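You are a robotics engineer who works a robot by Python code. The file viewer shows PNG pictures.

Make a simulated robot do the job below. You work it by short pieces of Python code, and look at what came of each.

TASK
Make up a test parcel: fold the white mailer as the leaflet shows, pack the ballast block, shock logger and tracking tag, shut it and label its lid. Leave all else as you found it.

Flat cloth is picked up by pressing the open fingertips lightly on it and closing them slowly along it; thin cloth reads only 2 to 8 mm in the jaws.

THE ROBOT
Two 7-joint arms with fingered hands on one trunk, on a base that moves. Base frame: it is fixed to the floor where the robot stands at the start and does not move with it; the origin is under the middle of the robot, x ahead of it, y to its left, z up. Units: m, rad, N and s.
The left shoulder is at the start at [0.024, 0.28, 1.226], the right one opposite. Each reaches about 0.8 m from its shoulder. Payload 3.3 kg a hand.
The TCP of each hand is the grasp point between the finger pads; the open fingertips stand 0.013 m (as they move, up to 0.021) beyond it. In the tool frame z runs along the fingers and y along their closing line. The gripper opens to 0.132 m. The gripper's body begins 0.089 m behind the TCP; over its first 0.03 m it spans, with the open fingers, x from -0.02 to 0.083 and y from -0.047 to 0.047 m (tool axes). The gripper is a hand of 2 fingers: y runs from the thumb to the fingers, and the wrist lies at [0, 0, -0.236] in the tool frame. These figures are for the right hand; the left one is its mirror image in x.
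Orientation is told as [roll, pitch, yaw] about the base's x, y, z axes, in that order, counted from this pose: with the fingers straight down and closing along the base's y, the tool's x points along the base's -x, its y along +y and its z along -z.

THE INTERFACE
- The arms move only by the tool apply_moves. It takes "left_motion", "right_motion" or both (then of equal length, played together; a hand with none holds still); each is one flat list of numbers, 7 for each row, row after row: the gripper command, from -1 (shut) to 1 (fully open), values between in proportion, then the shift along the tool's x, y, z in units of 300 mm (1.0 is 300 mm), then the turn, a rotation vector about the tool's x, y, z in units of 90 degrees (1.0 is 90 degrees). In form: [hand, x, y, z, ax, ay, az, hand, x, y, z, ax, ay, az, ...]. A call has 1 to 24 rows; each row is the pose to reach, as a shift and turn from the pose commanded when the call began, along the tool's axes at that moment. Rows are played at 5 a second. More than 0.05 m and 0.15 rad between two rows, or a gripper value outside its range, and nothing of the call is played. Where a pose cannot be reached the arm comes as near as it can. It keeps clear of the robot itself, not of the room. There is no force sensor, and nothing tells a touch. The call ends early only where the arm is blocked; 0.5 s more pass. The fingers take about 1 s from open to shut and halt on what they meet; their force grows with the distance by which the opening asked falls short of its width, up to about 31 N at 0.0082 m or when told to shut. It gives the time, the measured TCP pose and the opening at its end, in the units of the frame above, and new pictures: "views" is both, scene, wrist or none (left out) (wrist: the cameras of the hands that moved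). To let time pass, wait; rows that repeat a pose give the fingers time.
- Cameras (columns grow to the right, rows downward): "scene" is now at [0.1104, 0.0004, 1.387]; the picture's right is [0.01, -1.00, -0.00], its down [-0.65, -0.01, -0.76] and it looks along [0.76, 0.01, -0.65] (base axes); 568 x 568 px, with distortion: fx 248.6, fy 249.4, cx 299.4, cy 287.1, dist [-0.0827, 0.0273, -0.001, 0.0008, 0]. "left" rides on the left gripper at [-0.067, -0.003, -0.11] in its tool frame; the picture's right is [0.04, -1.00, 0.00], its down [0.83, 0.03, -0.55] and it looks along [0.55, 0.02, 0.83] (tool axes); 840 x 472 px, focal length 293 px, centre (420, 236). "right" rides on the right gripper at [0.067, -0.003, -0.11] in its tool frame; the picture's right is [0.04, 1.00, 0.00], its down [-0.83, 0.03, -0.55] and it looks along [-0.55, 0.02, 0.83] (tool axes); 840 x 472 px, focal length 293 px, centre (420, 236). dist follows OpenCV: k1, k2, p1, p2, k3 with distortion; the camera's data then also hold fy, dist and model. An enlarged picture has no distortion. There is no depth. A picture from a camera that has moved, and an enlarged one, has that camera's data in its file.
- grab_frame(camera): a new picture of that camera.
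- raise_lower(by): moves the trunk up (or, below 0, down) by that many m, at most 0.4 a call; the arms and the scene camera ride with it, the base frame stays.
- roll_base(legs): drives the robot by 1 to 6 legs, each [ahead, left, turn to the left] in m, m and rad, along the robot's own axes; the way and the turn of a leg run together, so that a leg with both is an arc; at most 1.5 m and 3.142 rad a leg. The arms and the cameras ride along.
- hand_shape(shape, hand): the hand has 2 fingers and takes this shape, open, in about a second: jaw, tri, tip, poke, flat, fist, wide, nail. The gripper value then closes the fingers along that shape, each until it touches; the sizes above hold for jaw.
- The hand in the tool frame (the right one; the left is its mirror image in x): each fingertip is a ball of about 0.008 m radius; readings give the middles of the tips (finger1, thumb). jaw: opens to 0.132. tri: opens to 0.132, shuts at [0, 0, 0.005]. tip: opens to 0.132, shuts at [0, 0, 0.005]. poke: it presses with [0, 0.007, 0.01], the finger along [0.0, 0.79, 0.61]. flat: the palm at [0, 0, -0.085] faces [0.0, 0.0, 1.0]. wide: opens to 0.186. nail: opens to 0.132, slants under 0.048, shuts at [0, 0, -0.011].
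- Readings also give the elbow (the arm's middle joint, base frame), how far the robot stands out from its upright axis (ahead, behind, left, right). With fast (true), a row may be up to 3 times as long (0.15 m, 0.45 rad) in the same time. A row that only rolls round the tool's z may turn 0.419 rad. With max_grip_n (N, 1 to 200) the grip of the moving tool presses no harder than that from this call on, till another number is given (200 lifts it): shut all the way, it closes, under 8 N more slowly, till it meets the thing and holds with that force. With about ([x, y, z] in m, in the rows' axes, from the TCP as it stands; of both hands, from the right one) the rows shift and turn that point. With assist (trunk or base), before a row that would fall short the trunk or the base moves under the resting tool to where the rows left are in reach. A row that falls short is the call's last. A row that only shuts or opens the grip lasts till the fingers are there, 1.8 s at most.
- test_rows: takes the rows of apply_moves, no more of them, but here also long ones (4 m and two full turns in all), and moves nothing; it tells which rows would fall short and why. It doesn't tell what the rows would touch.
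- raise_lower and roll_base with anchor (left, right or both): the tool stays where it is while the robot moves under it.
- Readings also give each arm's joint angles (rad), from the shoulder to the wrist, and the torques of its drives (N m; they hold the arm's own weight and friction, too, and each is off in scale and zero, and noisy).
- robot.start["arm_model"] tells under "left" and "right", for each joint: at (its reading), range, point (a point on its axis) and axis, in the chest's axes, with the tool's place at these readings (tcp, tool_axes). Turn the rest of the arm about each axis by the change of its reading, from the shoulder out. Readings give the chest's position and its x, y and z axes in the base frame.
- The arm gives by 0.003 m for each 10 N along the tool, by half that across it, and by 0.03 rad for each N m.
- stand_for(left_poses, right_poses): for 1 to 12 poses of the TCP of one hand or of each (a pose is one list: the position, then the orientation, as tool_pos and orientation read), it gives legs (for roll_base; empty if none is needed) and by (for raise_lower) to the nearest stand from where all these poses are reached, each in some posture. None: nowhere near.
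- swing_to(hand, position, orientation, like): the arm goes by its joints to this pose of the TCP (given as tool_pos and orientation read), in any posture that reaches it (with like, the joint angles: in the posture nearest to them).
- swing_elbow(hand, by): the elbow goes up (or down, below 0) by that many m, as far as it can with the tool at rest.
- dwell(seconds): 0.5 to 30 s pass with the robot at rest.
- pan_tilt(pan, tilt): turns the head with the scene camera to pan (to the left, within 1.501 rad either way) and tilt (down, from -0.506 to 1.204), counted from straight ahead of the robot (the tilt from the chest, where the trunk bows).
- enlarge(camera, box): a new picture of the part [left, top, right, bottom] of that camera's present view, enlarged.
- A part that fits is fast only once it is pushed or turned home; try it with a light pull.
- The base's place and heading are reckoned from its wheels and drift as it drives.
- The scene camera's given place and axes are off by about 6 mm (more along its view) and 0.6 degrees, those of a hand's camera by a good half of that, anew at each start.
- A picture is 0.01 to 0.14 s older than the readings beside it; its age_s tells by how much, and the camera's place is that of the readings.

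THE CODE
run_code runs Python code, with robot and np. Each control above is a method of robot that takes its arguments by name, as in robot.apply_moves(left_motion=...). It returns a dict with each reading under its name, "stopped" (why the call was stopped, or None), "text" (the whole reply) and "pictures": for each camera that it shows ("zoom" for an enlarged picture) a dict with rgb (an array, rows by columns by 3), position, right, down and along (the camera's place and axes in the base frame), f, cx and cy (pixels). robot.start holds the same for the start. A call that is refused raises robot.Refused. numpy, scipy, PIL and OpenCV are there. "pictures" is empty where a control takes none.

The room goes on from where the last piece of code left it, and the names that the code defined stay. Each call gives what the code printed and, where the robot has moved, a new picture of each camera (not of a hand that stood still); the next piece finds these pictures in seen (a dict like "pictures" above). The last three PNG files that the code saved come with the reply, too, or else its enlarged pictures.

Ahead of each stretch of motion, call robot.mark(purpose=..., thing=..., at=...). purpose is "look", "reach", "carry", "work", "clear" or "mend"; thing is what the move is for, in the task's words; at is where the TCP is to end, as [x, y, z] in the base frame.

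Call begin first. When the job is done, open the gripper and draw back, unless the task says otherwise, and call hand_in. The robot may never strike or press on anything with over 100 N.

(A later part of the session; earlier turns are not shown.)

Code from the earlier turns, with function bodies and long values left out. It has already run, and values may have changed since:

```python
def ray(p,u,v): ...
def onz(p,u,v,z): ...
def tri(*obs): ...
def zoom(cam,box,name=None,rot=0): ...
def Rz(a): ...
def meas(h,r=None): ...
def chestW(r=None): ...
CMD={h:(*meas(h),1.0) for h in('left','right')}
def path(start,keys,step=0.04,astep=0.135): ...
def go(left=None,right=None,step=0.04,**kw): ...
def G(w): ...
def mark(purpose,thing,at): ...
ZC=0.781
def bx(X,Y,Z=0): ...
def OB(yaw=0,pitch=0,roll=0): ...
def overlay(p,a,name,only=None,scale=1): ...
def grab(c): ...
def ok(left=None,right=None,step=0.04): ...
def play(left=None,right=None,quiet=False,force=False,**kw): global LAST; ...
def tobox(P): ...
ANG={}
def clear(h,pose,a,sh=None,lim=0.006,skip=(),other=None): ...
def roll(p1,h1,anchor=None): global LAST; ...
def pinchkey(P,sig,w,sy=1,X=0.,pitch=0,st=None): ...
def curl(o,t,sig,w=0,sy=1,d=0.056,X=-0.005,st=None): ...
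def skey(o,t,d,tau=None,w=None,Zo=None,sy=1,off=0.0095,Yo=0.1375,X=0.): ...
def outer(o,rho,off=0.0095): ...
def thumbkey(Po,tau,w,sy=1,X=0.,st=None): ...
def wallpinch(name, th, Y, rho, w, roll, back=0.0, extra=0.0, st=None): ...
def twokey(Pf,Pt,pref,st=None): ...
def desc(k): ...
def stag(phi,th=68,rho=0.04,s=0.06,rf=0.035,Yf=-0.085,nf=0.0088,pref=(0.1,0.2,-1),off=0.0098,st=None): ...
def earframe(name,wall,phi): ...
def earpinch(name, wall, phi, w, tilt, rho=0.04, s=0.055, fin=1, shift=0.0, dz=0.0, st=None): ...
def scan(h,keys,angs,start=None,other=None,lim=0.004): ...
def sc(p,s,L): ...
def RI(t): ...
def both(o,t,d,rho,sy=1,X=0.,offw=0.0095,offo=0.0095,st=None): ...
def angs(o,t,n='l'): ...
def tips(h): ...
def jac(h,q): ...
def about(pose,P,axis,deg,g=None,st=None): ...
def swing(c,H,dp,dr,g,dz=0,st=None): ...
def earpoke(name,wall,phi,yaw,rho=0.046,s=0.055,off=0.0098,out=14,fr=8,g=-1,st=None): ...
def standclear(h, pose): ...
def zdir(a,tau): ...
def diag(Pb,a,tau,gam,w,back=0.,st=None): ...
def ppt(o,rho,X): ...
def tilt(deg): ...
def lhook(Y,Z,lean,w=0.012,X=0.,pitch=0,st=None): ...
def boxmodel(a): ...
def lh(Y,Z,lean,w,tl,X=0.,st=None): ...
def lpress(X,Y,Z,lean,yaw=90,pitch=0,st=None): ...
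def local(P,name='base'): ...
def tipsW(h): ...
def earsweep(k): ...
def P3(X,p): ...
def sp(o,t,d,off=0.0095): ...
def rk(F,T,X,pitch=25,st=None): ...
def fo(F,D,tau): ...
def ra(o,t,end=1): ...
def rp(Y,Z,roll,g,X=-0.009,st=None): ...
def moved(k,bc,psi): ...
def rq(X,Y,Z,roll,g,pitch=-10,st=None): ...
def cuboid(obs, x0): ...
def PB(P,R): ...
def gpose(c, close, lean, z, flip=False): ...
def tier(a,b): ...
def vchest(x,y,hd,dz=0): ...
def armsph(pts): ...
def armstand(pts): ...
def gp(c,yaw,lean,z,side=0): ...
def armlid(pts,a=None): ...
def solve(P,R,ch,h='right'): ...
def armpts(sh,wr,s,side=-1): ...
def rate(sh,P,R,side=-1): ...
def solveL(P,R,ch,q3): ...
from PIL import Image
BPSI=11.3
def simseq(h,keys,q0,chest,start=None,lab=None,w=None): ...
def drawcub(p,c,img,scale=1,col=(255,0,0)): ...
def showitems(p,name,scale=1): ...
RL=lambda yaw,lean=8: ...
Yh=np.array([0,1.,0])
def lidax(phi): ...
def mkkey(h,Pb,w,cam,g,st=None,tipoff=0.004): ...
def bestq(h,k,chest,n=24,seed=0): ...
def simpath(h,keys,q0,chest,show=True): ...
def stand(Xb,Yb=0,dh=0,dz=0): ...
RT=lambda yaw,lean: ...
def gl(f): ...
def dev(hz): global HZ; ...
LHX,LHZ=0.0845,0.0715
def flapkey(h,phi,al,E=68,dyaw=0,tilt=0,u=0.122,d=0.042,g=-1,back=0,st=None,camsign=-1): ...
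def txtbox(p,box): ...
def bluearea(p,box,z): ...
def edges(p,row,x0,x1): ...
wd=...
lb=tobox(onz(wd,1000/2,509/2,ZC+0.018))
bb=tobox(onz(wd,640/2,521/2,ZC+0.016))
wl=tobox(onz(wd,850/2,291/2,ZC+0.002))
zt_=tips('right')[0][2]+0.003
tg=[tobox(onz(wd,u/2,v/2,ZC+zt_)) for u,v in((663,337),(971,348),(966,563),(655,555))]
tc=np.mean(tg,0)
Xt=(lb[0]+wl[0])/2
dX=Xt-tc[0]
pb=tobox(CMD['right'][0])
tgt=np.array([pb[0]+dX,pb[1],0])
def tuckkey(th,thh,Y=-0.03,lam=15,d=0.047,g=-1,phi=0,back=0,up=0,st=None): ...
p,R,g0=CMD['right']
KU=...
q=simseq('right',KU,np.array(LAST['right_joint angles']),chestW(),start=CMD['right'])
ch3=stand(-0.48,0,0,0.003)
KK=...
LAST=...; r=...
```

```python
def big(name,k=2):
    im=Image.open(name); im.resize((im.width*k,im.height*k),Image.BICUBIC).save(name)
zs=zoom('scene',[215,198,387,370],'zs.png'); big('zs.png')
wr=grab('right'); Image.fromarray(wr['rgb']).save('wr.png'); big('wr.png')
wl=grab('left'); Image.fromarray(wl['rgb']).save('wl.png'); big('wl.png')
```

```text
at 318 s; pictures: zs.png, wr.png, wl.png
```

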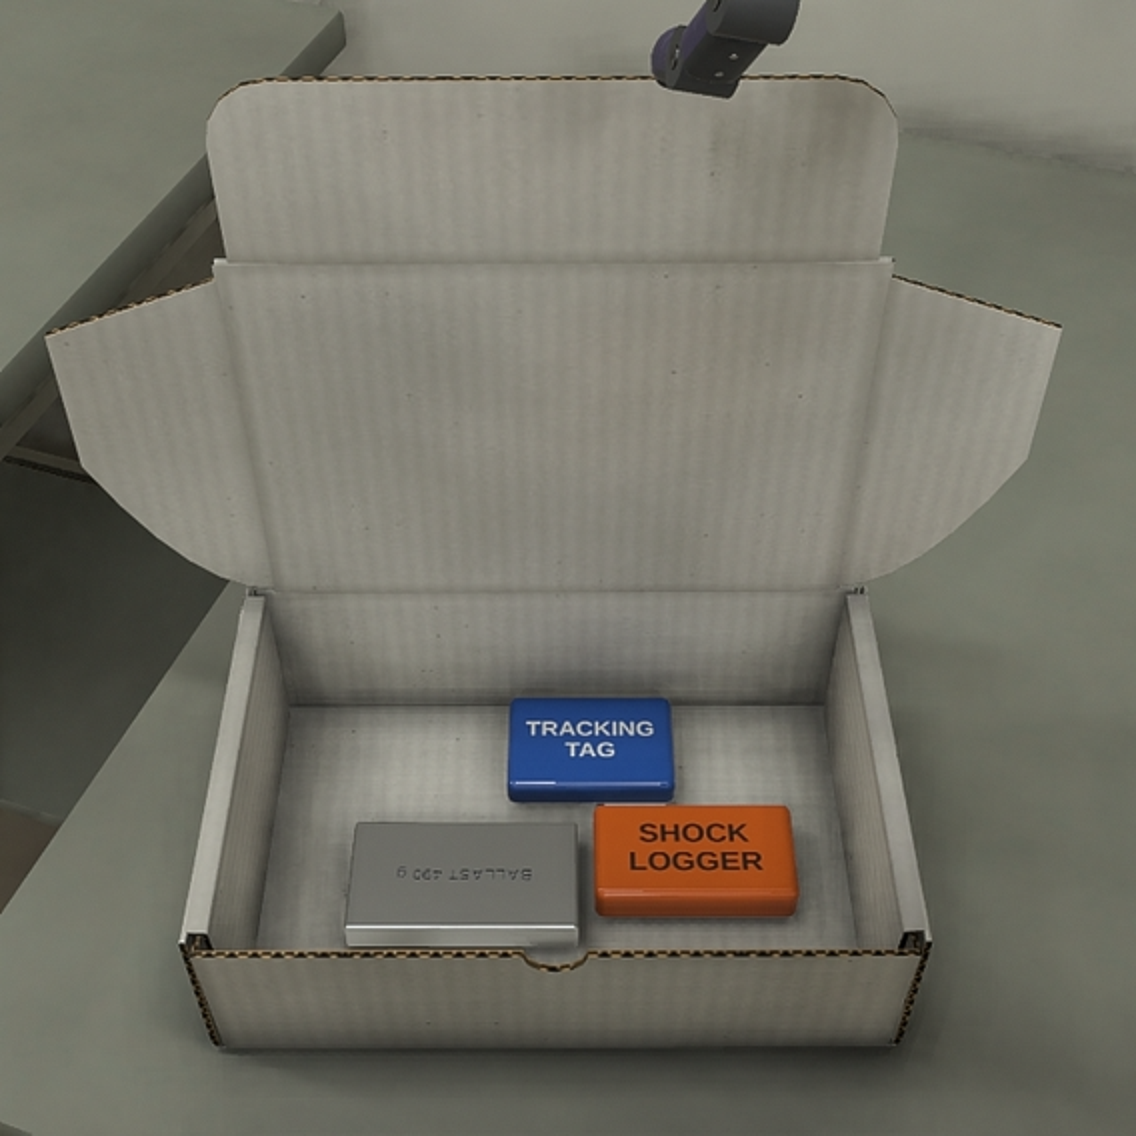

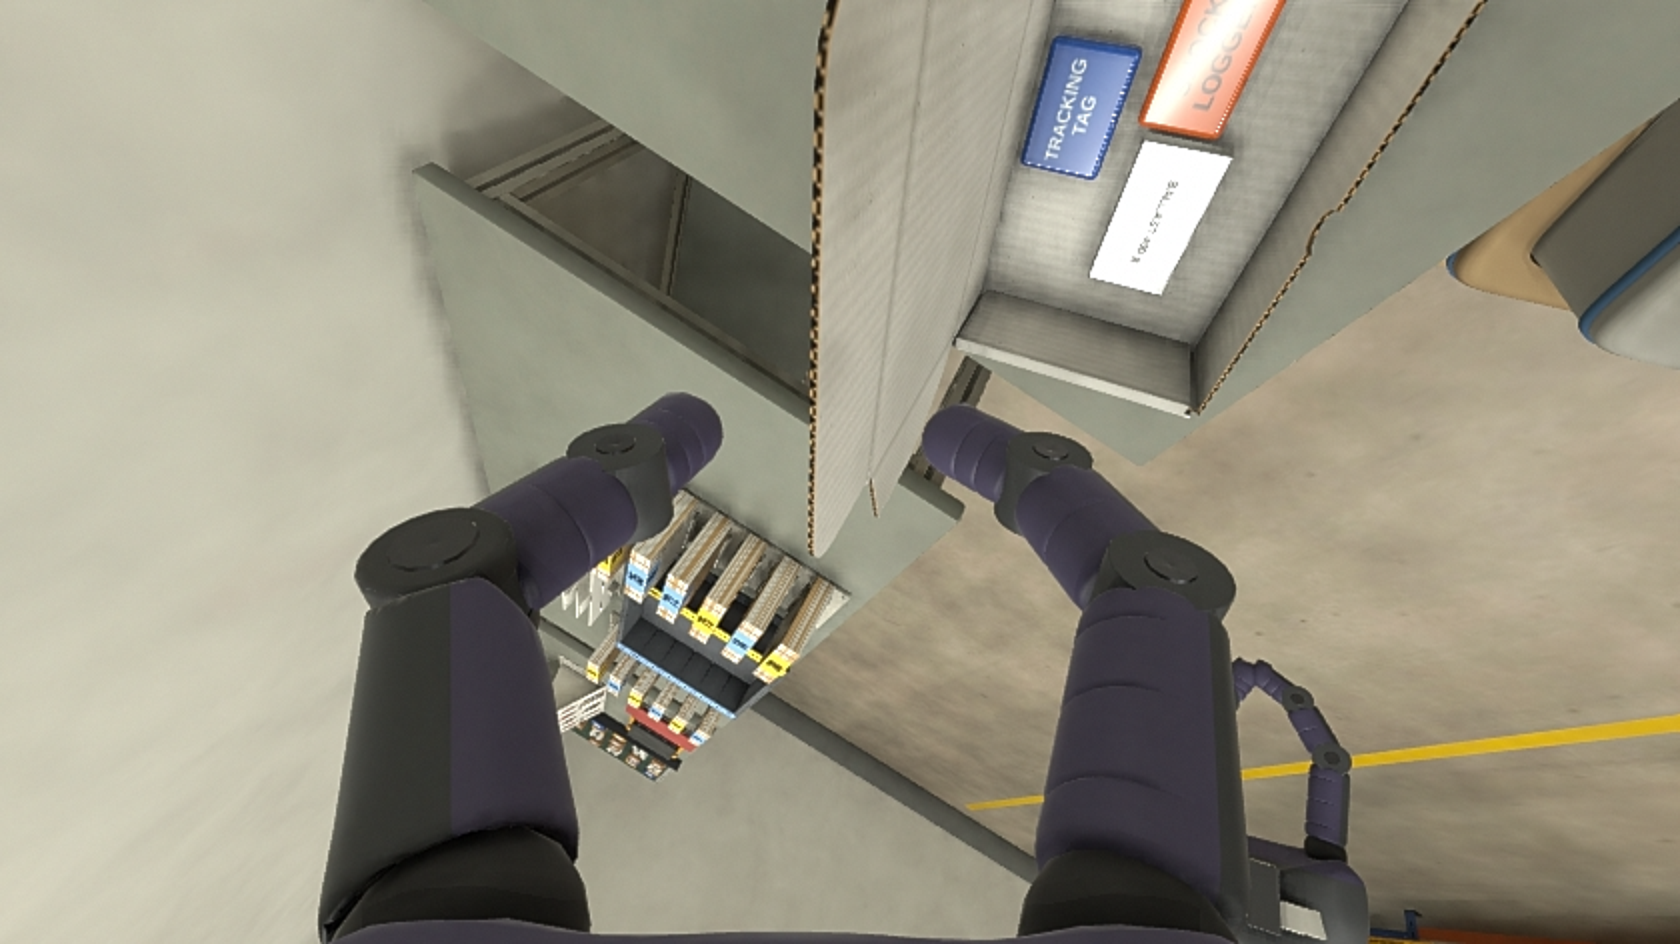

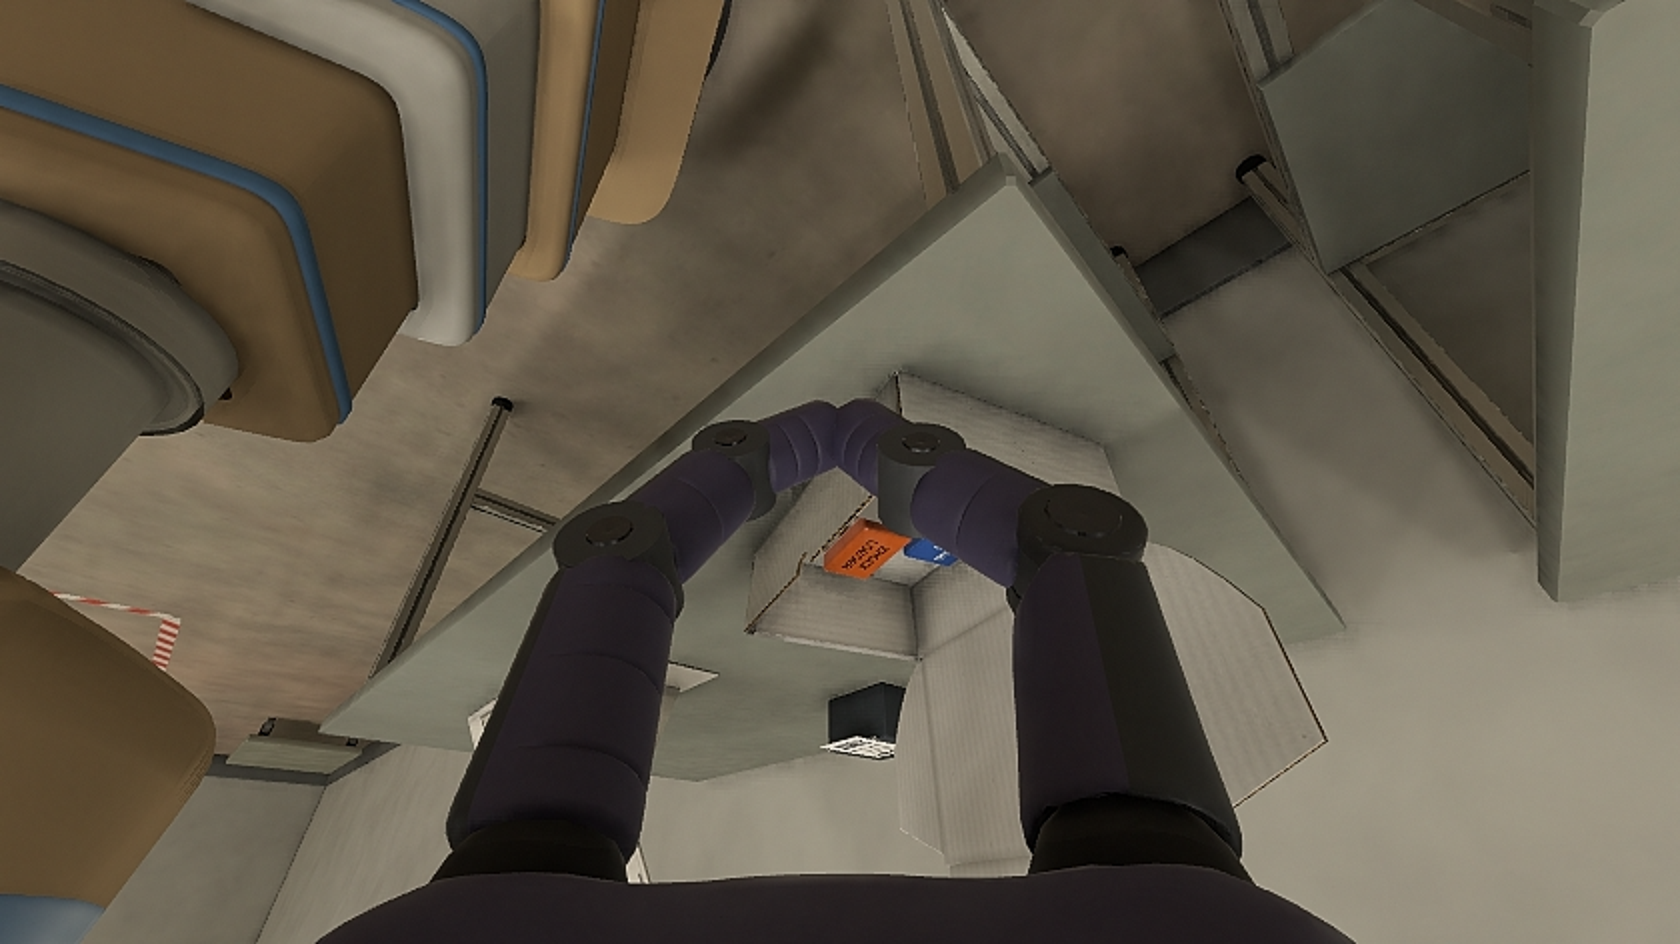

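```python
h2=lambda p,u,v:(p,(u-0.5)/2,(v-0.5)/2)
F={'Dl top':[h2(zs,46,335),h2(wr,877,516),h2(wl,1327,741)],
'Dl low':[h2(zs,82,465),h2(wl,1263,607)],
'Dr top':[h2(zs,1061,326),h2(wl,901,830)],
'tl':[h2(zs,179,943),h2(wr,1189,416)],
'tr':[h2(zs,932,941),h2(wl,746,632)],
'fl':[h2(zs,290,706),h2(wr,986,290)],
'fr':[h2(zs,824,705),h2(wl,911,587)],
'bl':[h2(zs,218,1047),h2(wl,897,371)],
'shl':[h2(zs,214,260),h2(wr,869,480)],
'shr':[h2(zs,894,259),h2(wl,947,864)],
'ridge back':[h2(zs,256,597),h2(wr,959,342)]}
for k,o in F.items():
    P_,e=tri(*o); print(k,tobox(P_).round(4),e)
print('scene only')
for k,(u,v,z) in {'tl':(179,943,0.0715),'tr':(932,941,0.0715),'bl':(218,1047,-0.003),'br':(899,1046,-0.003),'fl':(290,706,0),'fr':(824,705,0),'ril':(208,932,0.0725),'rir':(903,931,0.0725),'rbl':(265,597,0.0725),'rbr':(848,596,0.0725)}.items():
    print(k,tobox(onz(*h2(zs,u,v),ZC+z)).round(4))
def onX(p,u,v,X):
    d=ray(p,u,v); d=d[1] if isinstance(d,tuple) else d
    o=tobox(p['position']); db=Rz(-BPSI)@d; return o+db*(X-o[0])/db[0]
for k,(u,v) in {'Dl top':(46,335),'Dr top':(1061,326),'Dl low':(82,465),'Dr low':(1028,458),'shl':(214,260),'shr':(894,259),'crl':(229,264),'crr':(882,263),'crl0':(272,588),'crr0':(843,588),'top':(550,79),'Dl root':(216,279),'c1':(130,516),'c2':(185,557),'c3':(246,585),'Tl':(207,135),'Tr':(898,135)}.items(): print(k,onX(*h2(zs,u,v),0.082).round(4))
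print('top edge by right cam',[tobox(onz(*h2(wr,u,v),ZC+0.297)).round(4) for u,v in((819,130),(813,350),(811,520))])
```

```text
Dl top [0.0851 0.1886 0.2037] [0.0018, 0.003, 0.0019]
Dl low [0.0817 0.1883 0.1427] [0.0004, 0.0004]
Dr top [ 0.086  -0.1691  0.2068] [0.0015, 0.0015]
tl [-0.0793  0.1372  0.0704] [0.0022, 0.0022]
tr [-0.0805 -0.1216  0.0718] [0.0025, 0.0025]
fl [0.0815 0.1273 0.0039] [0.0018, 0.0018]
fr [ 0.081  -0.1096  0.0049] [0.0014, 0.0014]
bl [-0.0811  0.1327 -0.0019] [0.0002, 0.0002]
shl [0.0878 0.1257 0.2321] [0.0001, 0.0001]
shr [ 0.086  -0.1064  0.2343] [0.0014, 0.0014]
ridge back [0.0818 0.1329 0.073 ] [0.0016, 0.0016]
scene only
tl [-0.0814  0.1349  0.0715]
tr [-0.0774 -0.1218  0.0715]
bl [-0.0802  0.133  -0.003 ]
br [-0.0766 -0.1221 -0.003 ]
fl [0.0833 0.1265 0.    ]
fr [ 0.0869 -0.1105  0.    ]
ril [-0.0776  0.1255  0.0725]
rir [-0.0742 -0.1122  0.0725]
rbl [0.0808 0.1279 0.0725]
rbr [ 0.0846 -0.1114  0.0725]
Dl top [0.082  0.1883 0.204 ]
Dr top [ 0.082  -0.1668  0.2115]
Dl low [0.082  0.1885 0.1429]
Dr low [ 0.082  -0.1682  0.1507]
shl [0.082  0.1242 0.236 ]
shr [ 0.082  -0.1048  0.2386]
crl [0.082  0.1193 0.2344]
crr [ 0.082 -0.101  0.237]
crl0 [0.082  0.1247 0.0766]
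crr0 [ 0.082  -0.1081  0.0798]
top [0.082  0.0105 0.3032]
Dl root [0.082  0.1246 0.2283]
c1 [0.082  0.1753 0.1165]
c2 [0.082  0.1574 0.0941]
c3 [0.082  0.1351 0.0782]
Tl [0.082  0.1192 0.2831]
Tr [ 0.082  -0.099   0.2849]
top edge by right cam [array([ 0.0921, -0.0672,  0.297 ]), array([ 0.0925, -0.0032,  0.297 ]), array([0.0918, 0.0871, 0.297 ])]
at 318 s; pictures: none, as the robot has not moved
```

```python
BC=bx(0.002,0.008)[:2]; BPSI=11.7; ANG.update(B=89,L=-0.3)
print(BC)
PH0=-1.3
k0=tuckkey(0,24,phi=PH0,g=G(0.03),st=0.02)
km=tuckkey(0,24,phi=PH0,up=0.03,g=G(0.04),st=0.03); km=(km[0]+Rz(BPSI)@np.array([-0.006,0,0]),)+km[1:]
print([c for c in (clear('right',r_,ANG,lim=0.006) for r_ in path(CMD['right'],[km,k0])) if c])
KF=[tuckkey(th,np.interp(th,[0,30,60,105],[24,41,59,84]),phi=PH0*(1-th/105)) for th in np.arange(7.5,106,7.5)]
print(ok(right=[km,k0]+KF))
for th in(30,60,90,105):
    a_=dict(ANG,T=th); print(th,clear('right',KF[int(th/7.5)-1][:2]+(G(0.002),),a_,lim=0.004))
mark('reach','tuck flap of the mailer',k0[0])
r=go(right=[km,k0]); print(tips('right'))
```

```text
[0.4314 0.1232]
[]
True
30 {'T': 'ttip-3o'}
60 {'T': 'ttip-3o'}
90 {'T': 'ftip-2i'}
105 {'T': 'ftip-4i'}
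left pos [0.2073 0.3227 0.9552] err [-0.1  0.2 -0.1] rot [-0.2 -0.1  0.2] w 0.0 q [ 1.64  1.06 -1.24  2.49 -1.45  0.17  0.39] tau [ 8.6  0.3  4.2 -2.6  0.6 -0.  -0.3]
right pos [0.5238 0.1116 1.0658] err [0.2 1.  2.3] rot [ 0.2 -0.1 -0.2] w 0.0287 q [ 2.14 -0.08 -2.06  0.95 -0.96  0.51 -0.38] tau [14.   2.4  3.3 -2.9  0.6 -0.4 -0.3]
t 319.3  
[array([ 0.0689, -0.0286,  0.2711]), array([ 0.1113, -0.0293,  0.2895])]
at 319 s; pictures: scene, right
```

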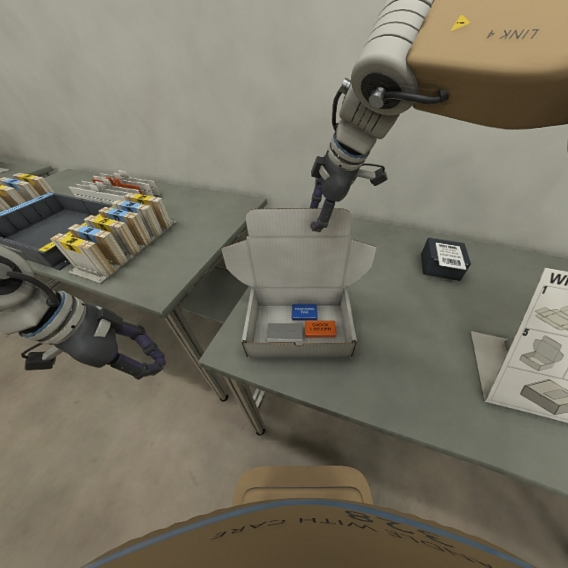

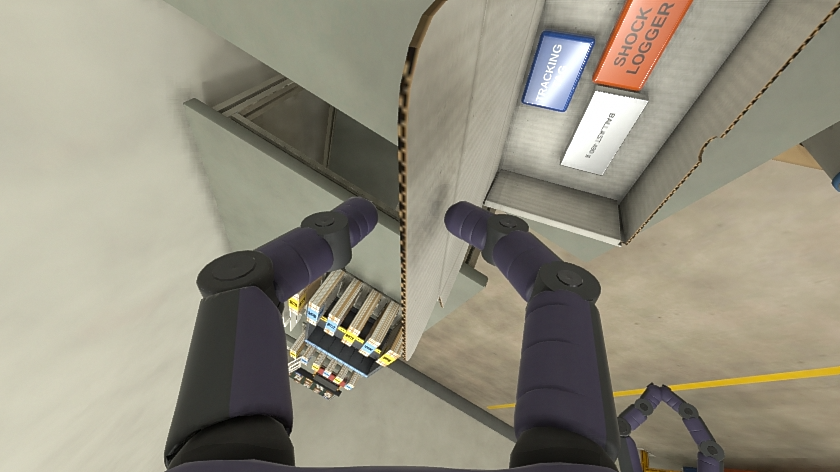

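```python
mark('work','tuck flap of the mailer',KF[-1][0])
p,R,_=CMD['right']
r=go(right=[(p-[0,0,0.001],R,-1)],max_grip_n=18); print(tips('right'))
r=play(right=KF[:6]); print(tips('right'))
zs=zoom('scene',[215,198,387,370],'zs.png'); overlay(zs,dict(ANG,T=45,L=0.3),'ov.png',only=['L','T','Dl','Dr','F'],scale=2)
```

```text
left pos [0.2073 0.3227 0.9552] err [-0.1  0.2 -0.1] rot [-0.1 -0.  -0. ] w 0.0 q [ 1.64  1.06 -1.24  2.49 -1.45  0.17  0.39] tau [ 8.3  0.6  4.3 -2.5  0.6 -0.1 -0.3]
right pos [0.5241 0.1115 1.0639] err [0.6 0.8 1.4] rot [ 0.2 -0.1 -0.2] w 0.0145 q [ 2.14 -0.07 -2.06  0.96 -0.96  0.51 -0.38] tau [13.   1.5  3.2 -3.4  0.6 -0.4 -0.3]
t 320.0  
[array([ 0.075 , -0.0283,  0.2718]), array([ 0.104 , -0.0291,  0.2849])]
left pos [0.207  0.3225 0.9551] err [-0.4 -0.  -0.2] rot [-0.2  0.1 -0.1] w 0.0 q [ 1.64  1.06 -1.24  2.48 -1.45  0.16  0.39] tau [ 8.8 -0.2  4.4 -2.5  0.6 -0.  -0.3]
right pos [0.4866 0.1043 1.0557] err [-0.9  1.1  6.5] rot [ 0.6 -0.1 -0.1] w 0.0 q [ 2.17  0.14 -1.97  1.79 -0.92 -0.39 -0.02] tau [ 6.4  0.2  2.3 -0.8  0.   0.5 -0.4]
t 321.9  
[array([ 0.0488, -0.0285,  0.2669]), array([ 0.0587, -0.0294,  0.2783])]
at 322 s; pictures: scene, right, zs.png, ov.png
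```

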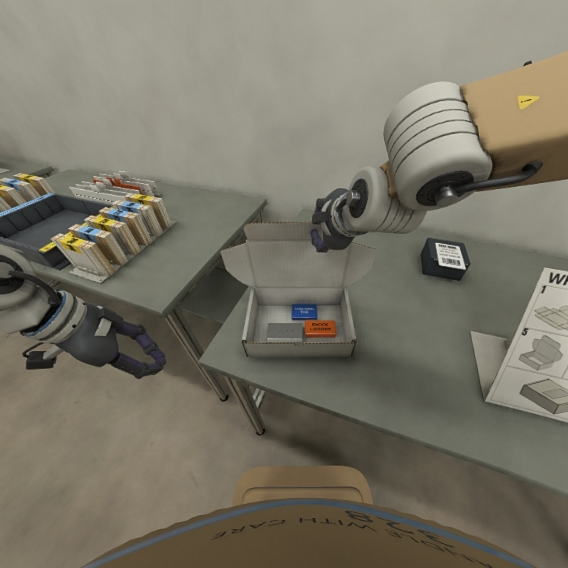

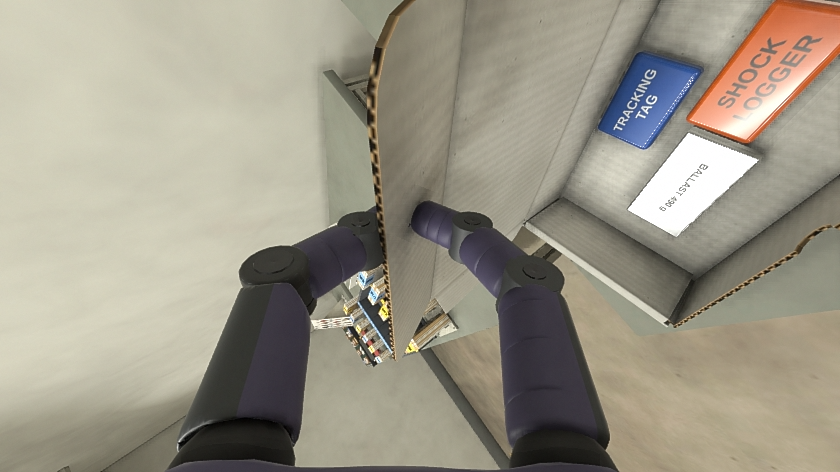

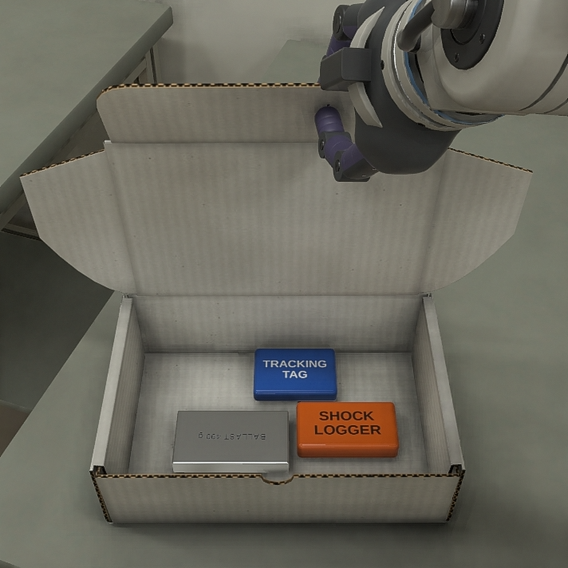

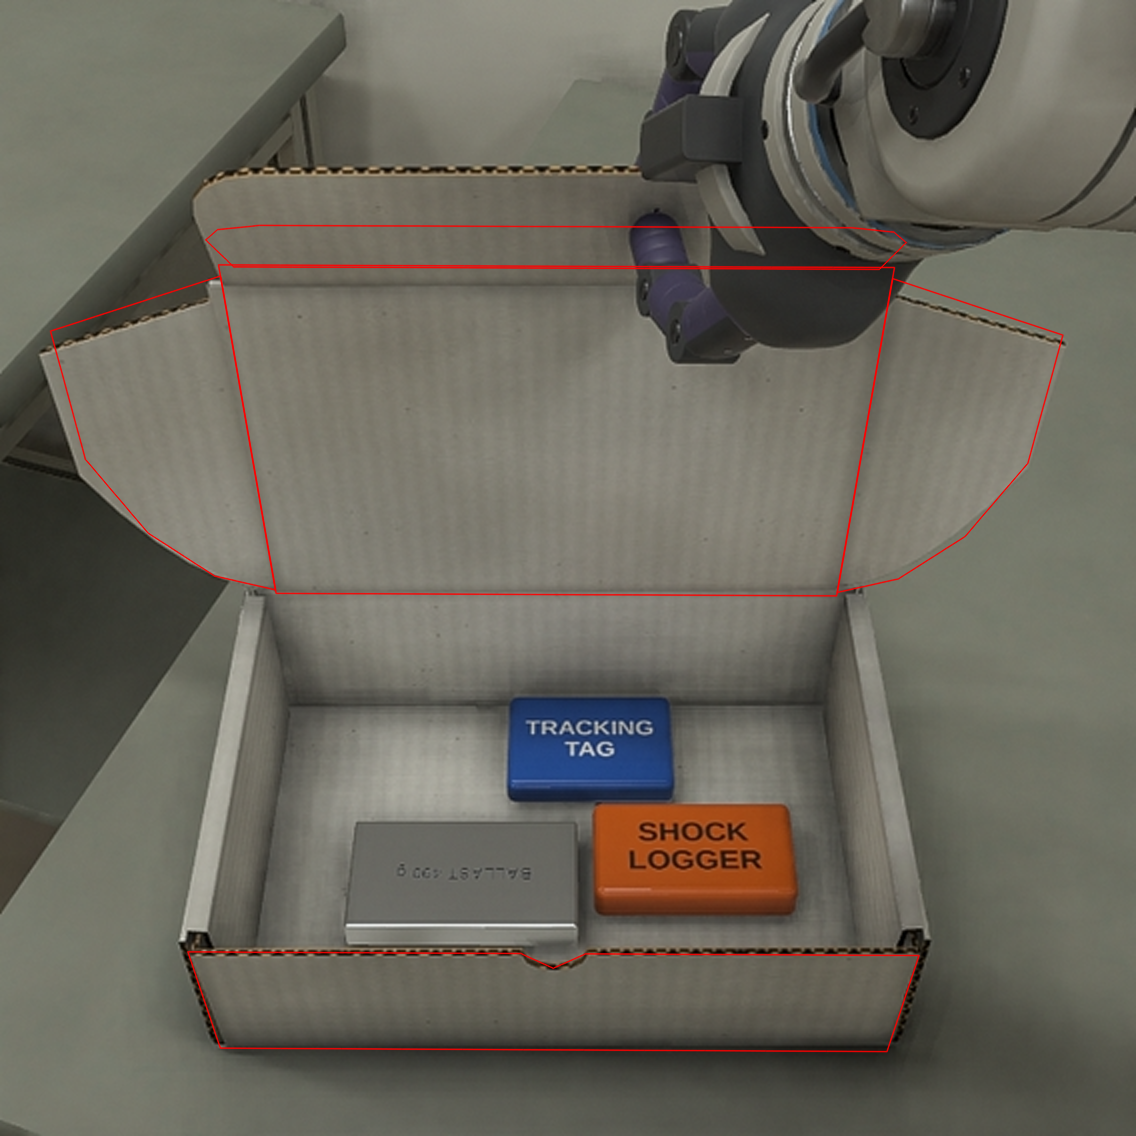

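```python
r=play(right=KF[6:]); print(tips('right'))
zs=zoom('scene',[215,198,387,370],'zs.png'); 
wr=grab('right'); overlay(wr,dict(ANG,T=105,L=1),'ov.png',only=['L','T','Dl','F'],scale=2)
```

```text
left pos [0.2065 0.3222 0.9559] err [-0.9 -0.3  0.6] rot [-0.1 -0.  -0. ] w 0.0 q [ 1.64  1.06 -1.24  2.48 -1.45  0.17  0.39] tau [ 7.8 -0.2  4.1 -2.7  0.6 -0.1 -0.3]
right pos [0.4715 0.1017 1.006 ] err [-0.7  1.7  4.8] rot [ 0.3 -0.6  0.4] w 0.0 q [ 1.67  0.03 -2.02  1.9  -1.21 -1.55  0.11] tau [ 8.   0.9  3.1 -0.3 -0.1  0.6 -0.4]
t 324.5  
[array([ 0.0387, -0.0278,  0.2169]), array([ 0.0402, -0.0292,  0.2315])]
at 324 s; pictures: scene, right, zs.png, ov.png
```

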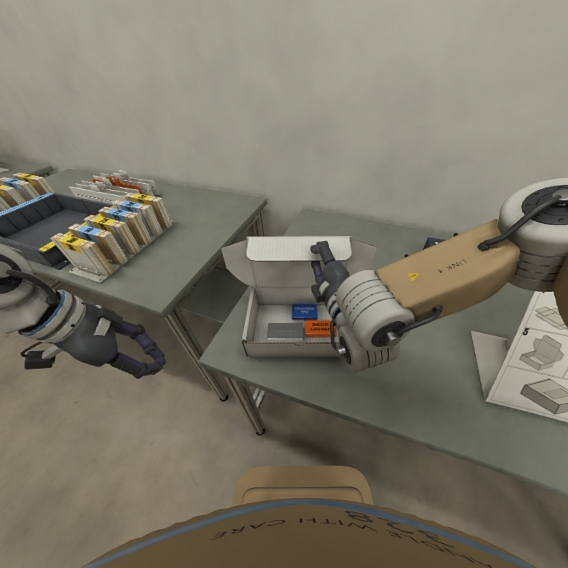

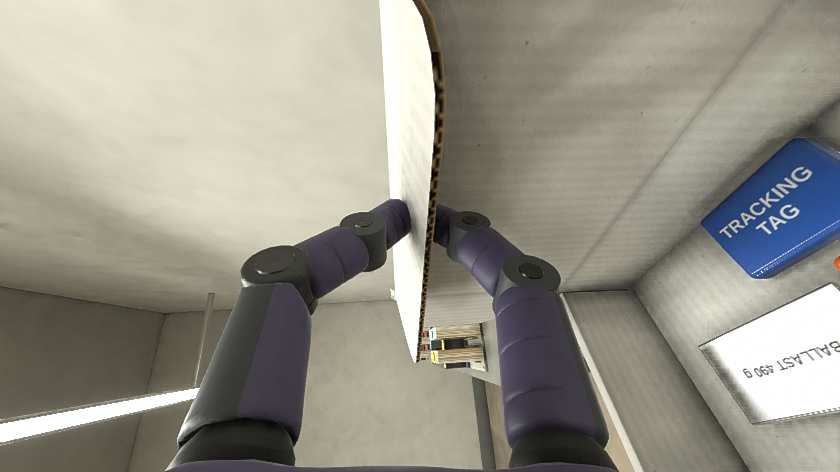

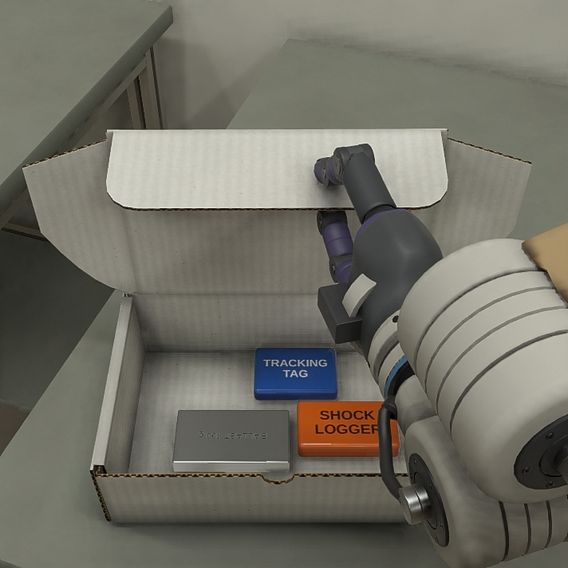

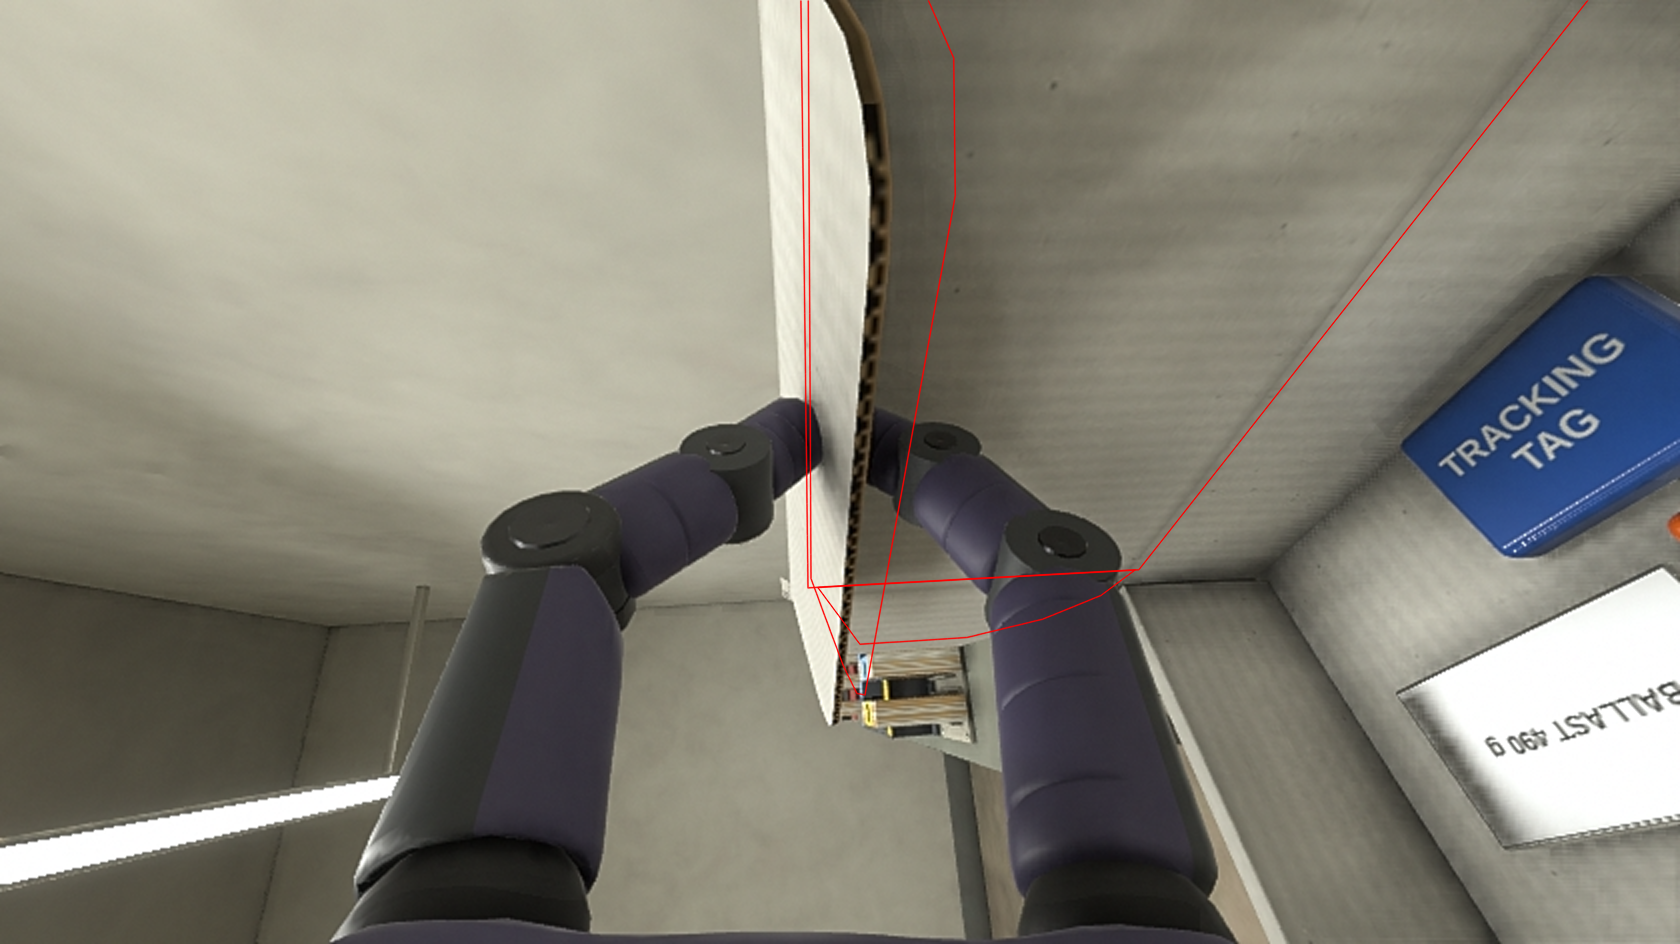

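```python
UF,DF=0.118,0.043
def fk_(h,phi,al,dyaw,tilt,**kw): return flapkey(h,phi,al,E=kw.pop('E',66),dyaw=dyaw,tilt=tilt,u=kw.pop('u',UF),d=kw.pop('d',DF),**kw)
pre={h:fk_(h,PH0,0,18,-8,g=G(0.04),u=UF+0.05,d=DF+0.012) for h in('left','right')}
on={h:fk_(h,PH0,0,18,-8,g=G(0.028),st=0.025) for h in('left','right')}
KR=[tuckkey(88,76,d=0.05,g=G(0.008),st=0.012),tuckkey(70,66,d=0.066,Y=-0.04,g=G(0.03),st=0.02),tuckkey(58,52,d=0.10,Y=-0.085,g=G(0.035),st=0.035),
    mkkey('right',np.array([0.04,-0.16,0.285]),np.array([-0.45,-0.33,0.83]),np.array([-0.2,-1,0]),G(0.04),0.04),pre['right']]
KL=[mkkey('left',np.array([-0.05,0.215,0.245]),np.array([-0.45,0.45,0.77]),np.array([-0.3,1,0]),G(0.03),0.045),pre['left']]
A52=dict(ANG,T=52)
print('R');q=simpath('right',[CMD['right']]+KR+[on['right']],LAST['right_joint angles'],chestW())[0]
print([c for c in (clear('right',r_,A52,lim=0.005) for r_ in path(KR[1],KR[2:]+[on['right']])) if c])
print('L');ql=simpath('left',[CMD['left']]+KL+[on['left']],LAST['left_joint angles'],chestW())[0]
print([c for c in (clear('left',r_,A52,lim=0.005) for r_ in path(CMD['left'],KL+[on['left']])) if c])
seq=[(-1.5,al,np.interp(al,[0,30,70,97],[18,15,2,-3]),np.interp(al,[0,97],[-8,4])) for al in(20,45,70,97)]+[(ph,97,-3,np.interp(ph,[0,30,55],[4,11,13])) for ph in(15,30,45,55)]
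for h,q_ in(('right',q),('left',ql)):
    print(h); simpath(h,[on[h]]+[fk_(h,*s_) for s_ in seq],q_,chestW())
for s_ in seq:
    a_=dict(A52,L=s_[0]+1,Dl=s_[1],Dr=s_[1]); print(s_[:2],clear('right',fk_('right',*s_,g=G(0.002)),a_,lim=0.008))
print(ok(left=KL,right=KR))
```

```text
R
  0 err 0.000 q [ 1.71  0.01 -2.07  1.88 -1.12 -1.52  0.08] reach 0.361 elb [ 0.31 -0.26  0.03] j5 [ 0.29 -0.09 -0.07] wr [ 0.29 -0.09 -0.14]
  1 err 0.000 q [ 1.62  0.18 -1.77  1.97 -1.12 -1.38 -0.21] reach 0.345 elb [ 0.31 -0.3   0.01] j5 [ 0.29 -0.11 -0.03] wr [ 0.29 -0.09 -0.1 ]
  2 err 0.000 q [ 0.77  0.05 -0.59  2.06 -1.12 -1.54 -1.47] reach 0.327 elb [ 0.24 -0.28 -0.19] j5 [ 0.3  -0.17 -0.04] wr [ 0.29 -0.1  -0.04]
  3 err 0.000 q [ 0.69 -0.12 -0.47  2.19  0.06 -1.91 -2.77] reach 0.308 elb [ 0.22 -0.23 -0.2 ] j5 [ 0.28 -0.16 -0.02] wr [ 0.29 -0.15  0.04]
  4 err 0.109 q [ 1.01 -0.36  0.23  1.76 -0.14 -2.01 -2.88] reach 0.400 elb [ 0.26 -0.18 -0.12] j5 [ 0.37 -0.23  0.04] wr [ 0.4  -0.24  0.11]
  5 err 0.087 q [ 1.18 -0.24  0.29  1.2  -0.06 -2.01 -2.69] reach 0.495 elb [ 0.29 -0.22 -0.08] j5 [ 0.45 -0.24  0.03] wr [ 0.5  -0.25  0.08]
  6 err 0.010 q [ 1.06 -0.26  0.27  1.22 -0.08 -1.97 -2.69] reach 0.491 elb [ 0.28 -0.21 -0.11] j5 [ 0.45 -0.23 -0.01] wr [ 0.5  -0.24  0.03]
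[]
L
  0 err 0.000 q [ 2.15  1.04 -1.91  2.45 -1.12  0.15  0.37] reach 0.245 elb [0.16 0.52 0.09] j5 [0.23 0.33 0.07] wr [0.26 0.31 0.01]
  1 err 0.000 q [ 2.07  1.04 -1.78  2.16 -0.96  0.06 -0.19] reach 0.309 elb [0.17 0.52 0.08] j5 [0.28 0.35 0.1 ] wr [0.32 0.32 0.05]
  2 err 0.000 q [ 2.01  0.25 -1.99  0.91 -1.1   0.62 -0.4 ] reach 0.498 elb [0.28 0.33 0.11] j5 [0.46 0.24 0.13] wr [0.51 0.25 0.08]
  3 err 0.000 q [ 1.9   0.28 -1.95  0.99 -1.03  0.49 -0.36] reach 0.494 elb [0.29 0.34 0.09] j5 [0.46 0.24 0.09] wr [0.51 0.24 0.03]
[]
right
  0 err 0.000 q [ 1.06 -0.26  0.27  1.22 -0.08 -1.97 -2.69] reach 0.491 elb [ 0.28 -0.21 -0.11] j5 [ 0.45 -0.23 -0.01] wr [ 0.5  -0.24  0.03]
  1 err 0.002 q [ 0.97 -0.18 -0.07  1.38  0.39 -2.01 -2.63] reach 0.465 elb [ 0.27 -0.22 -0.14] j5 [ 0.43 -0.2  -0.01] wr [ 0.48 -0.22  0.03]
  2 err 0.016 q [ 0.91 -0.16 -0.2   1.51  0.36 -2.01 -2.19] reach 0.445 elb [ 0.26 -0.23 -0.15] j5 [ 0.4  -0.18 -0.02] wr [ 0.45 -0.19  0.03]
  3 err 0.021 q [ 0.89 -0.15 -0.31  1.56  0.32 -2.01 -1.79] reach 0.436 elb [ 0.26 -0.23 -0.16] j5 [ 0.39 -0.16 -0.02] wr [ 0.43 -0.16  0.03]
  4 err 0.017 q [ 0.92 -0.15 -0.46  1.53  0.29 -2.01 -1.28] reach 0.442 elb [ 0.26 -0.22 -0.15] j5 [ 0.38 -0.13 -0.02] wr [ 0.43 -0.12  0.03]
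  5 err 0.000 q [ 0.62 -0.01 -0.56  1.98  0.09 -1.85 -1.04] reach 0.354 elb [ 0.2  -0.26 -0.22] j5 [ 0.31 -0.16 -0.08] wr [ 0.34 -0.13 -0.02]
  6 err 0.000 q [ 0.59  0.4  -0.92  2.2  -0.01 -1.52 -0.53] reach 0.306 elb [ 0.18 -0.37 -0.22] j5 [ 0.26 -0.21 -0.13] wr [ 0.27 -0.15 -0.1 ]
  7 err 0.000 q [ 1.57  0.3  -2.22  2.18 -0.51 -1.61  1.2 ] reach 0.309 elb [ 0.3  -0.34 -0.02] j5 [ 0.26 -0.18 -0.12] wr [ 0.23 -0.15 -0.18]
  8 err 0.000 q [ 1.4   0.16 -2.26  2.02 -0.93 -1.87  1.63] reach 0.338 elb [ 0.3  -0.31 -0.06] j5 [ 0.24 -0.15 -0.18] wr [ 0.21 -0.15 -0.24]
left
  0 err 0.000 q [ 1.9   0.28 -1.95  0.99 -1.03  0.49 -0.36] reach 0.494 elb [0.29 0.34 0.09] j5 [0.46 0.24 0.09] wr [0.51 0.24 0.03]
  1 err 0.000 q [ 1.89  0.34 -1.82  1.19 -1.11  0.26  0.01] reach 0.468 elb [0.29 0.35 0.08] j5 [0.44 0.23 0.09] wr [0.48 0.22 0.03]
  2 err 0.000 q [ 1.94  0.33 -1.86  1.35 -1.12  0.16  0.48] reach 0.447 elb [0.28 0.35 0.1 ] j5 [0.42 0.2  0.09] wr [0.45 0.19 0.03]
  3 err 0.000 q [ 1.99  0.26 -1.91  1.42 -1.12  0.12  0.88] reach 0.439 elb [0.28 0.33 0.11] j5 [0.4  0.17 0.09] wr [0.44 0.16 0.03]
  4 err 0.000 q [ 2.04  0.1  -2.01  1.38 -1.12  0.14  1.36] reach 0.444 elb [0.28 0.28 0.12] j5 [0.39 0.12 0.09] wr [0.43 0.12 0.03]
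  5 err 0.000 q [ 2.02  0.23 -2.01  1.92 -1.07 -0.42  1.68] reach 0.355 elb [0.28 0.32 0.12] j5 [0.32 0.14 0.04] wr [ 0.34  0.13 -0.02]
  6 err 0.000 q [ 1.97  0.1  -2.21  2.16 -1.12 -0.94  2.03] reach 0.306 elb [0.29 0.29 0.1 ] j5 [ 0.27  0.13 -0.03] wr [ 0.27  0.15 -0.1 ]
  7 err 0.236 q [ 1.65 -0.4  -2.57  2.14 -1.47 -1.11  3.  ] reach 0.306 elb [ 0.28  0.15 -0.  ] j5 [ 0.18  0.09 -0.16] wr [ 0.2   0.15 -0.21]
  8 err 0.459 q [ 1.56 -0.4  -2.57  2.41 -1.47 -1.14  3.  ] reach 0.254 elb [ 0.28  0.15 -0.02] j5 [ 0.13  0.13 -0.15] wr [ 0.14  0.18 -0.19]
(-1.5, 20) {'Dr': 'ttip-4o'}
(-1.5, 45) {'Dr': 'ttip-4o'}
(-1.5, 70) {'Dr': 'ttip-4o'}
(-1.5, 97) {'Dr': 'ttip-3o'}
(15, 97) {'Dr': 'ttip-3o'}
(30, 97) {'Dr': 'ttip-3o'}
(45, 97) {'Dr': 'ttip-3o'}
(55, 97) {'Dr': 'ttip-4o'}
TEST 13 rows: ['right hand would fall short: row 8, 9, 10, 11, 12, 13 (row 8: joint 6 at its end (1 is at the shoulder); short by 0.02 m and 0.122 rad; another posture of the arm reaches the last pose; with assist the robot looks for a place from which the rows are in reach)']
False
at 324 s; pictures: scene
```

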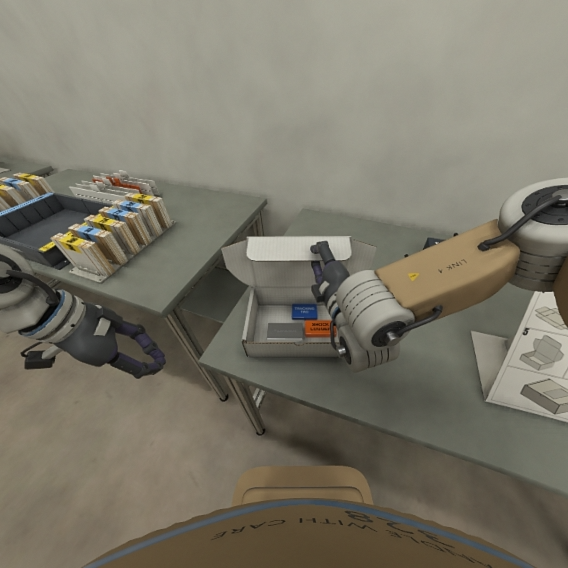

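```python
KR=[tuckkey(88,73,d=0.047,g=-1,st=0.015),tuckkey(70,62,d=0.05,g=G(0.012),st=0.015),tuckkey(58,50,d=0.075,g=G(0.03),st=0.025),tuckkey(48,38,d=0.105,Y=-0.075,g=G(0.035),st=0.035),
    mkkey('right',np.array([0.05,-0.16,0.285]),np.array([-0.38,-0.33,0.86]),np.array([-0.2,-1,0]),G(0.04),0.04),pre['right']]
print('R');q=simpath('right',[CMD['right']]+KR+[on['right']],LAST['right_joint angles'],chestW())[0]
print([c for c in (clear('right',r_,A52,lim=0.005) for r_ in path(KR[2],KR[3:]+[on['right']])) if c])
print(ok(left=KL,right=KR))
c0=chestW()
for (Eend,tl,dz,dx) in((76,13,0,0),(76,22,0,0),(76,22,0.06,0),(76,22,0,-0.03),(80,25,0,0)):
    ch=(c0[0]+[0,0,dz]+Rz(BPSI)@np.array([dx,0,0]),c0[1])
    seq=[(-1.5,al,np.interp(al,[0,30,70,97],[18,15,2,-3]),np.interp(al,[0,97],[-8,6]),np.interp(al,[0,97],[66,72])) for al in(20,45,70,97)]+[(ph,97,-3,np.interp(ph,[0,40],[6,tl]),np.interp(ph,[0,40],[72,Eend])) for ph in(15,30,40,45,50,55)]
    print(Eend,tl,dz,dx)
    qq=ql.copy(); prev=on['left']; out=[]
    for s_ in seq:
        k=fk_('left',*s_[:4],E=s_[4],d=0.048)
        qq,e=simpath('left',[prev,k],qq,ch,show=False); prev=k; out.append((s_[0],round(e,3),qq[4].round(2),qq[5].round(2),qq[6].round(2)))
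    print('   ',[tuple(float(x) for x in o) for o in out[3:]])
    print('   ',clear('left',k[:2]+(G(0.002),),dict(A52,L=56,Dl=97,Dr=97),lim=0.008))
```

```text
R
  0 err 0.000 q [ 1.71  0.01 -2.07  1.88 -1.12 -1.52  0.08] reach 0.361 elb [ 0.31 -0.26  0.03] j5 [ 0.29 -0.09 -0.07] wr [ 0.29 -0.09 -0.14]
  1 err 0.000 q [ 1.6   0.21 -1.69  1.96 -1.12 -1.32 -0.27] reach 0.346 elb [ 0.31 -0.31  0.01] j5 [ 0.3  -0.11 -0.02] wr [ 0.29 -0.09 -0.08]
  2 err 0.000 q [ 1.99  0.11 -1.92  1.95 -1.1  -0.85  0.08] reach 0.350 elb [ 0.29 -0.29  0.11] j5 [ 0.29 -0.1   0.04] wr [ 0.31 -0.09 -0.03]
  3 err 0.000 q [ 2.1   0.16 -1.82  1.9  -1.12 -0.47  0.06] reach 0.357 elb [ 0.27 -0.3   0.14] j5 [ 0.29 -0.11  0.1 ] wr [ 0.32 -0.09  0.04]
  4 err 0.000 q [ 2.22  0.33 -1.77  1.87 -1.12 -0.09 -0.06] reach 0.364 elb [ 0.24 -0.35  0.17] j5 [ 0.3  -0.16  0.16] wr [ 0.33 -0.14  0.1 ]
  5 err 0.000 q [ 2.13  0.5  -1.83  1.48 -1.08  0.29 -0.33] reach 0.430 elb [ 0.25 -0.4   0.14] j5 [ 0.38 -0.25  0.16] wr [ 0.43 -0.24  0.11]
  6 err 0.000 q [ 2.    0.28 -1.96  0.94 -1.11  0.58 -0.39] reach 0.495 elb [ 0.28 -0.33  0.11] j5 [ 0.46 -0.25  0.13] wr [ 0.5  -0.25  0.08]
  7 err 0.000 q [ 1.9   0.3  -1.92  1.02 -1.04  0.46 -0.35] reach 0.491 elb [ 0.29 -0.34  0.08] j5 [ 0.46 -0.24  0.09] wr [ 0.5  -0.24  0.03]
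[]
True
76 13 0 0
    [(-1.5, 0.0, -1.12, 0.29, 1.28), (15.0, 0.0, -1.05, -0.24, 1.58), (30.0, 0.0, -1.05, -0.73, 1.79), (40.0, 0.0, -1.12, -1.07, 2.0), (45.0, 0.0, -1.39, -1.18, 2.55), (50.0, 0.181, -1.47, -1.17, 3.0), (55.0, 0.181, -1.11, -1.66, 1.66)]
    {'T': 'fp+3i', 'Dl': 'ttip-4o'}
76 22 0 0
    [(-1.5, 0.0, -1.12, 0.29, 1.28), (15.0, 0.0, -0.99, -0.26, 1.52), (30.0, 0.0, -0.81, -0.77, 1.46), (40.0, 0.0, -0.18, -1.07, 0.76), (45.0, 0.0, 0.6, -1.11, -0.03), (50.0, 0.0, 1.12, -1.02, -0.6), (55.0, 0.0, 1.12, -0.83, -0.88)]
    {'T': 'fp+6i', 'Dl': 'ttip-4o'}
76 22 0.06 0
    [(-1.5, 0.0, -1.12, 0.12, 1.24), (15.0, 0.0, -0.96, -0.42, 1.43), (30.0, 0.0, -0.59, -0.9, 1.17), (40.0, 0.0, 0.36, -1.02, 0.24), (45.0, 0.0, 0.82, -0.98, -0.24), (50.0, 0.0, 1.09, -0.88, -0.5), (55.0, 0.0, 1.12, -0.71, -0.7)]
    {'T': 'fp+6i', 'Dl': 'ttip-4o'}
76 22 0 -0.03
    [(-1.5, 0.0, -1.12, 0.38, 1.14), (15.0, 0.0, -0.97, -0.21, 1.4), (30.0, 0.0, -0.73, -0.7, 1.31), (40.0, 0.0, -0.2, -0.96, 0.79), (45.0, 0.0, 0.29, -1.04, 0.31), (50.0, 0.0, 0.81, -1.01, -0.23), (55.0, 0.0, 1.1, -0.91, -0.53)]
    {'T': 'fp+6i', 'Dl': 'ttip-4o'}
80 25 0 0
    [(-1.5, 0.0, -1.12, 0.29, 1.28), (15.0, 0.0, -0.97, -0.22, 1.49), (30.0, 0.0, -0.74, -0.68, 1.36), (40.0, 0.0, -0.27, -0.91, 0.79), (45.0, 0.0, 0.17, -1.0, 0.32), (50.0, 0.0, 0.72, -0.98, -0.2), (55.0, 0.0, 1.05, -0.89, -0.53)]
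    {'T': 'fp+2i', 'Dl': 'ttip-4o'}
at 324 s; pictures: scene
```

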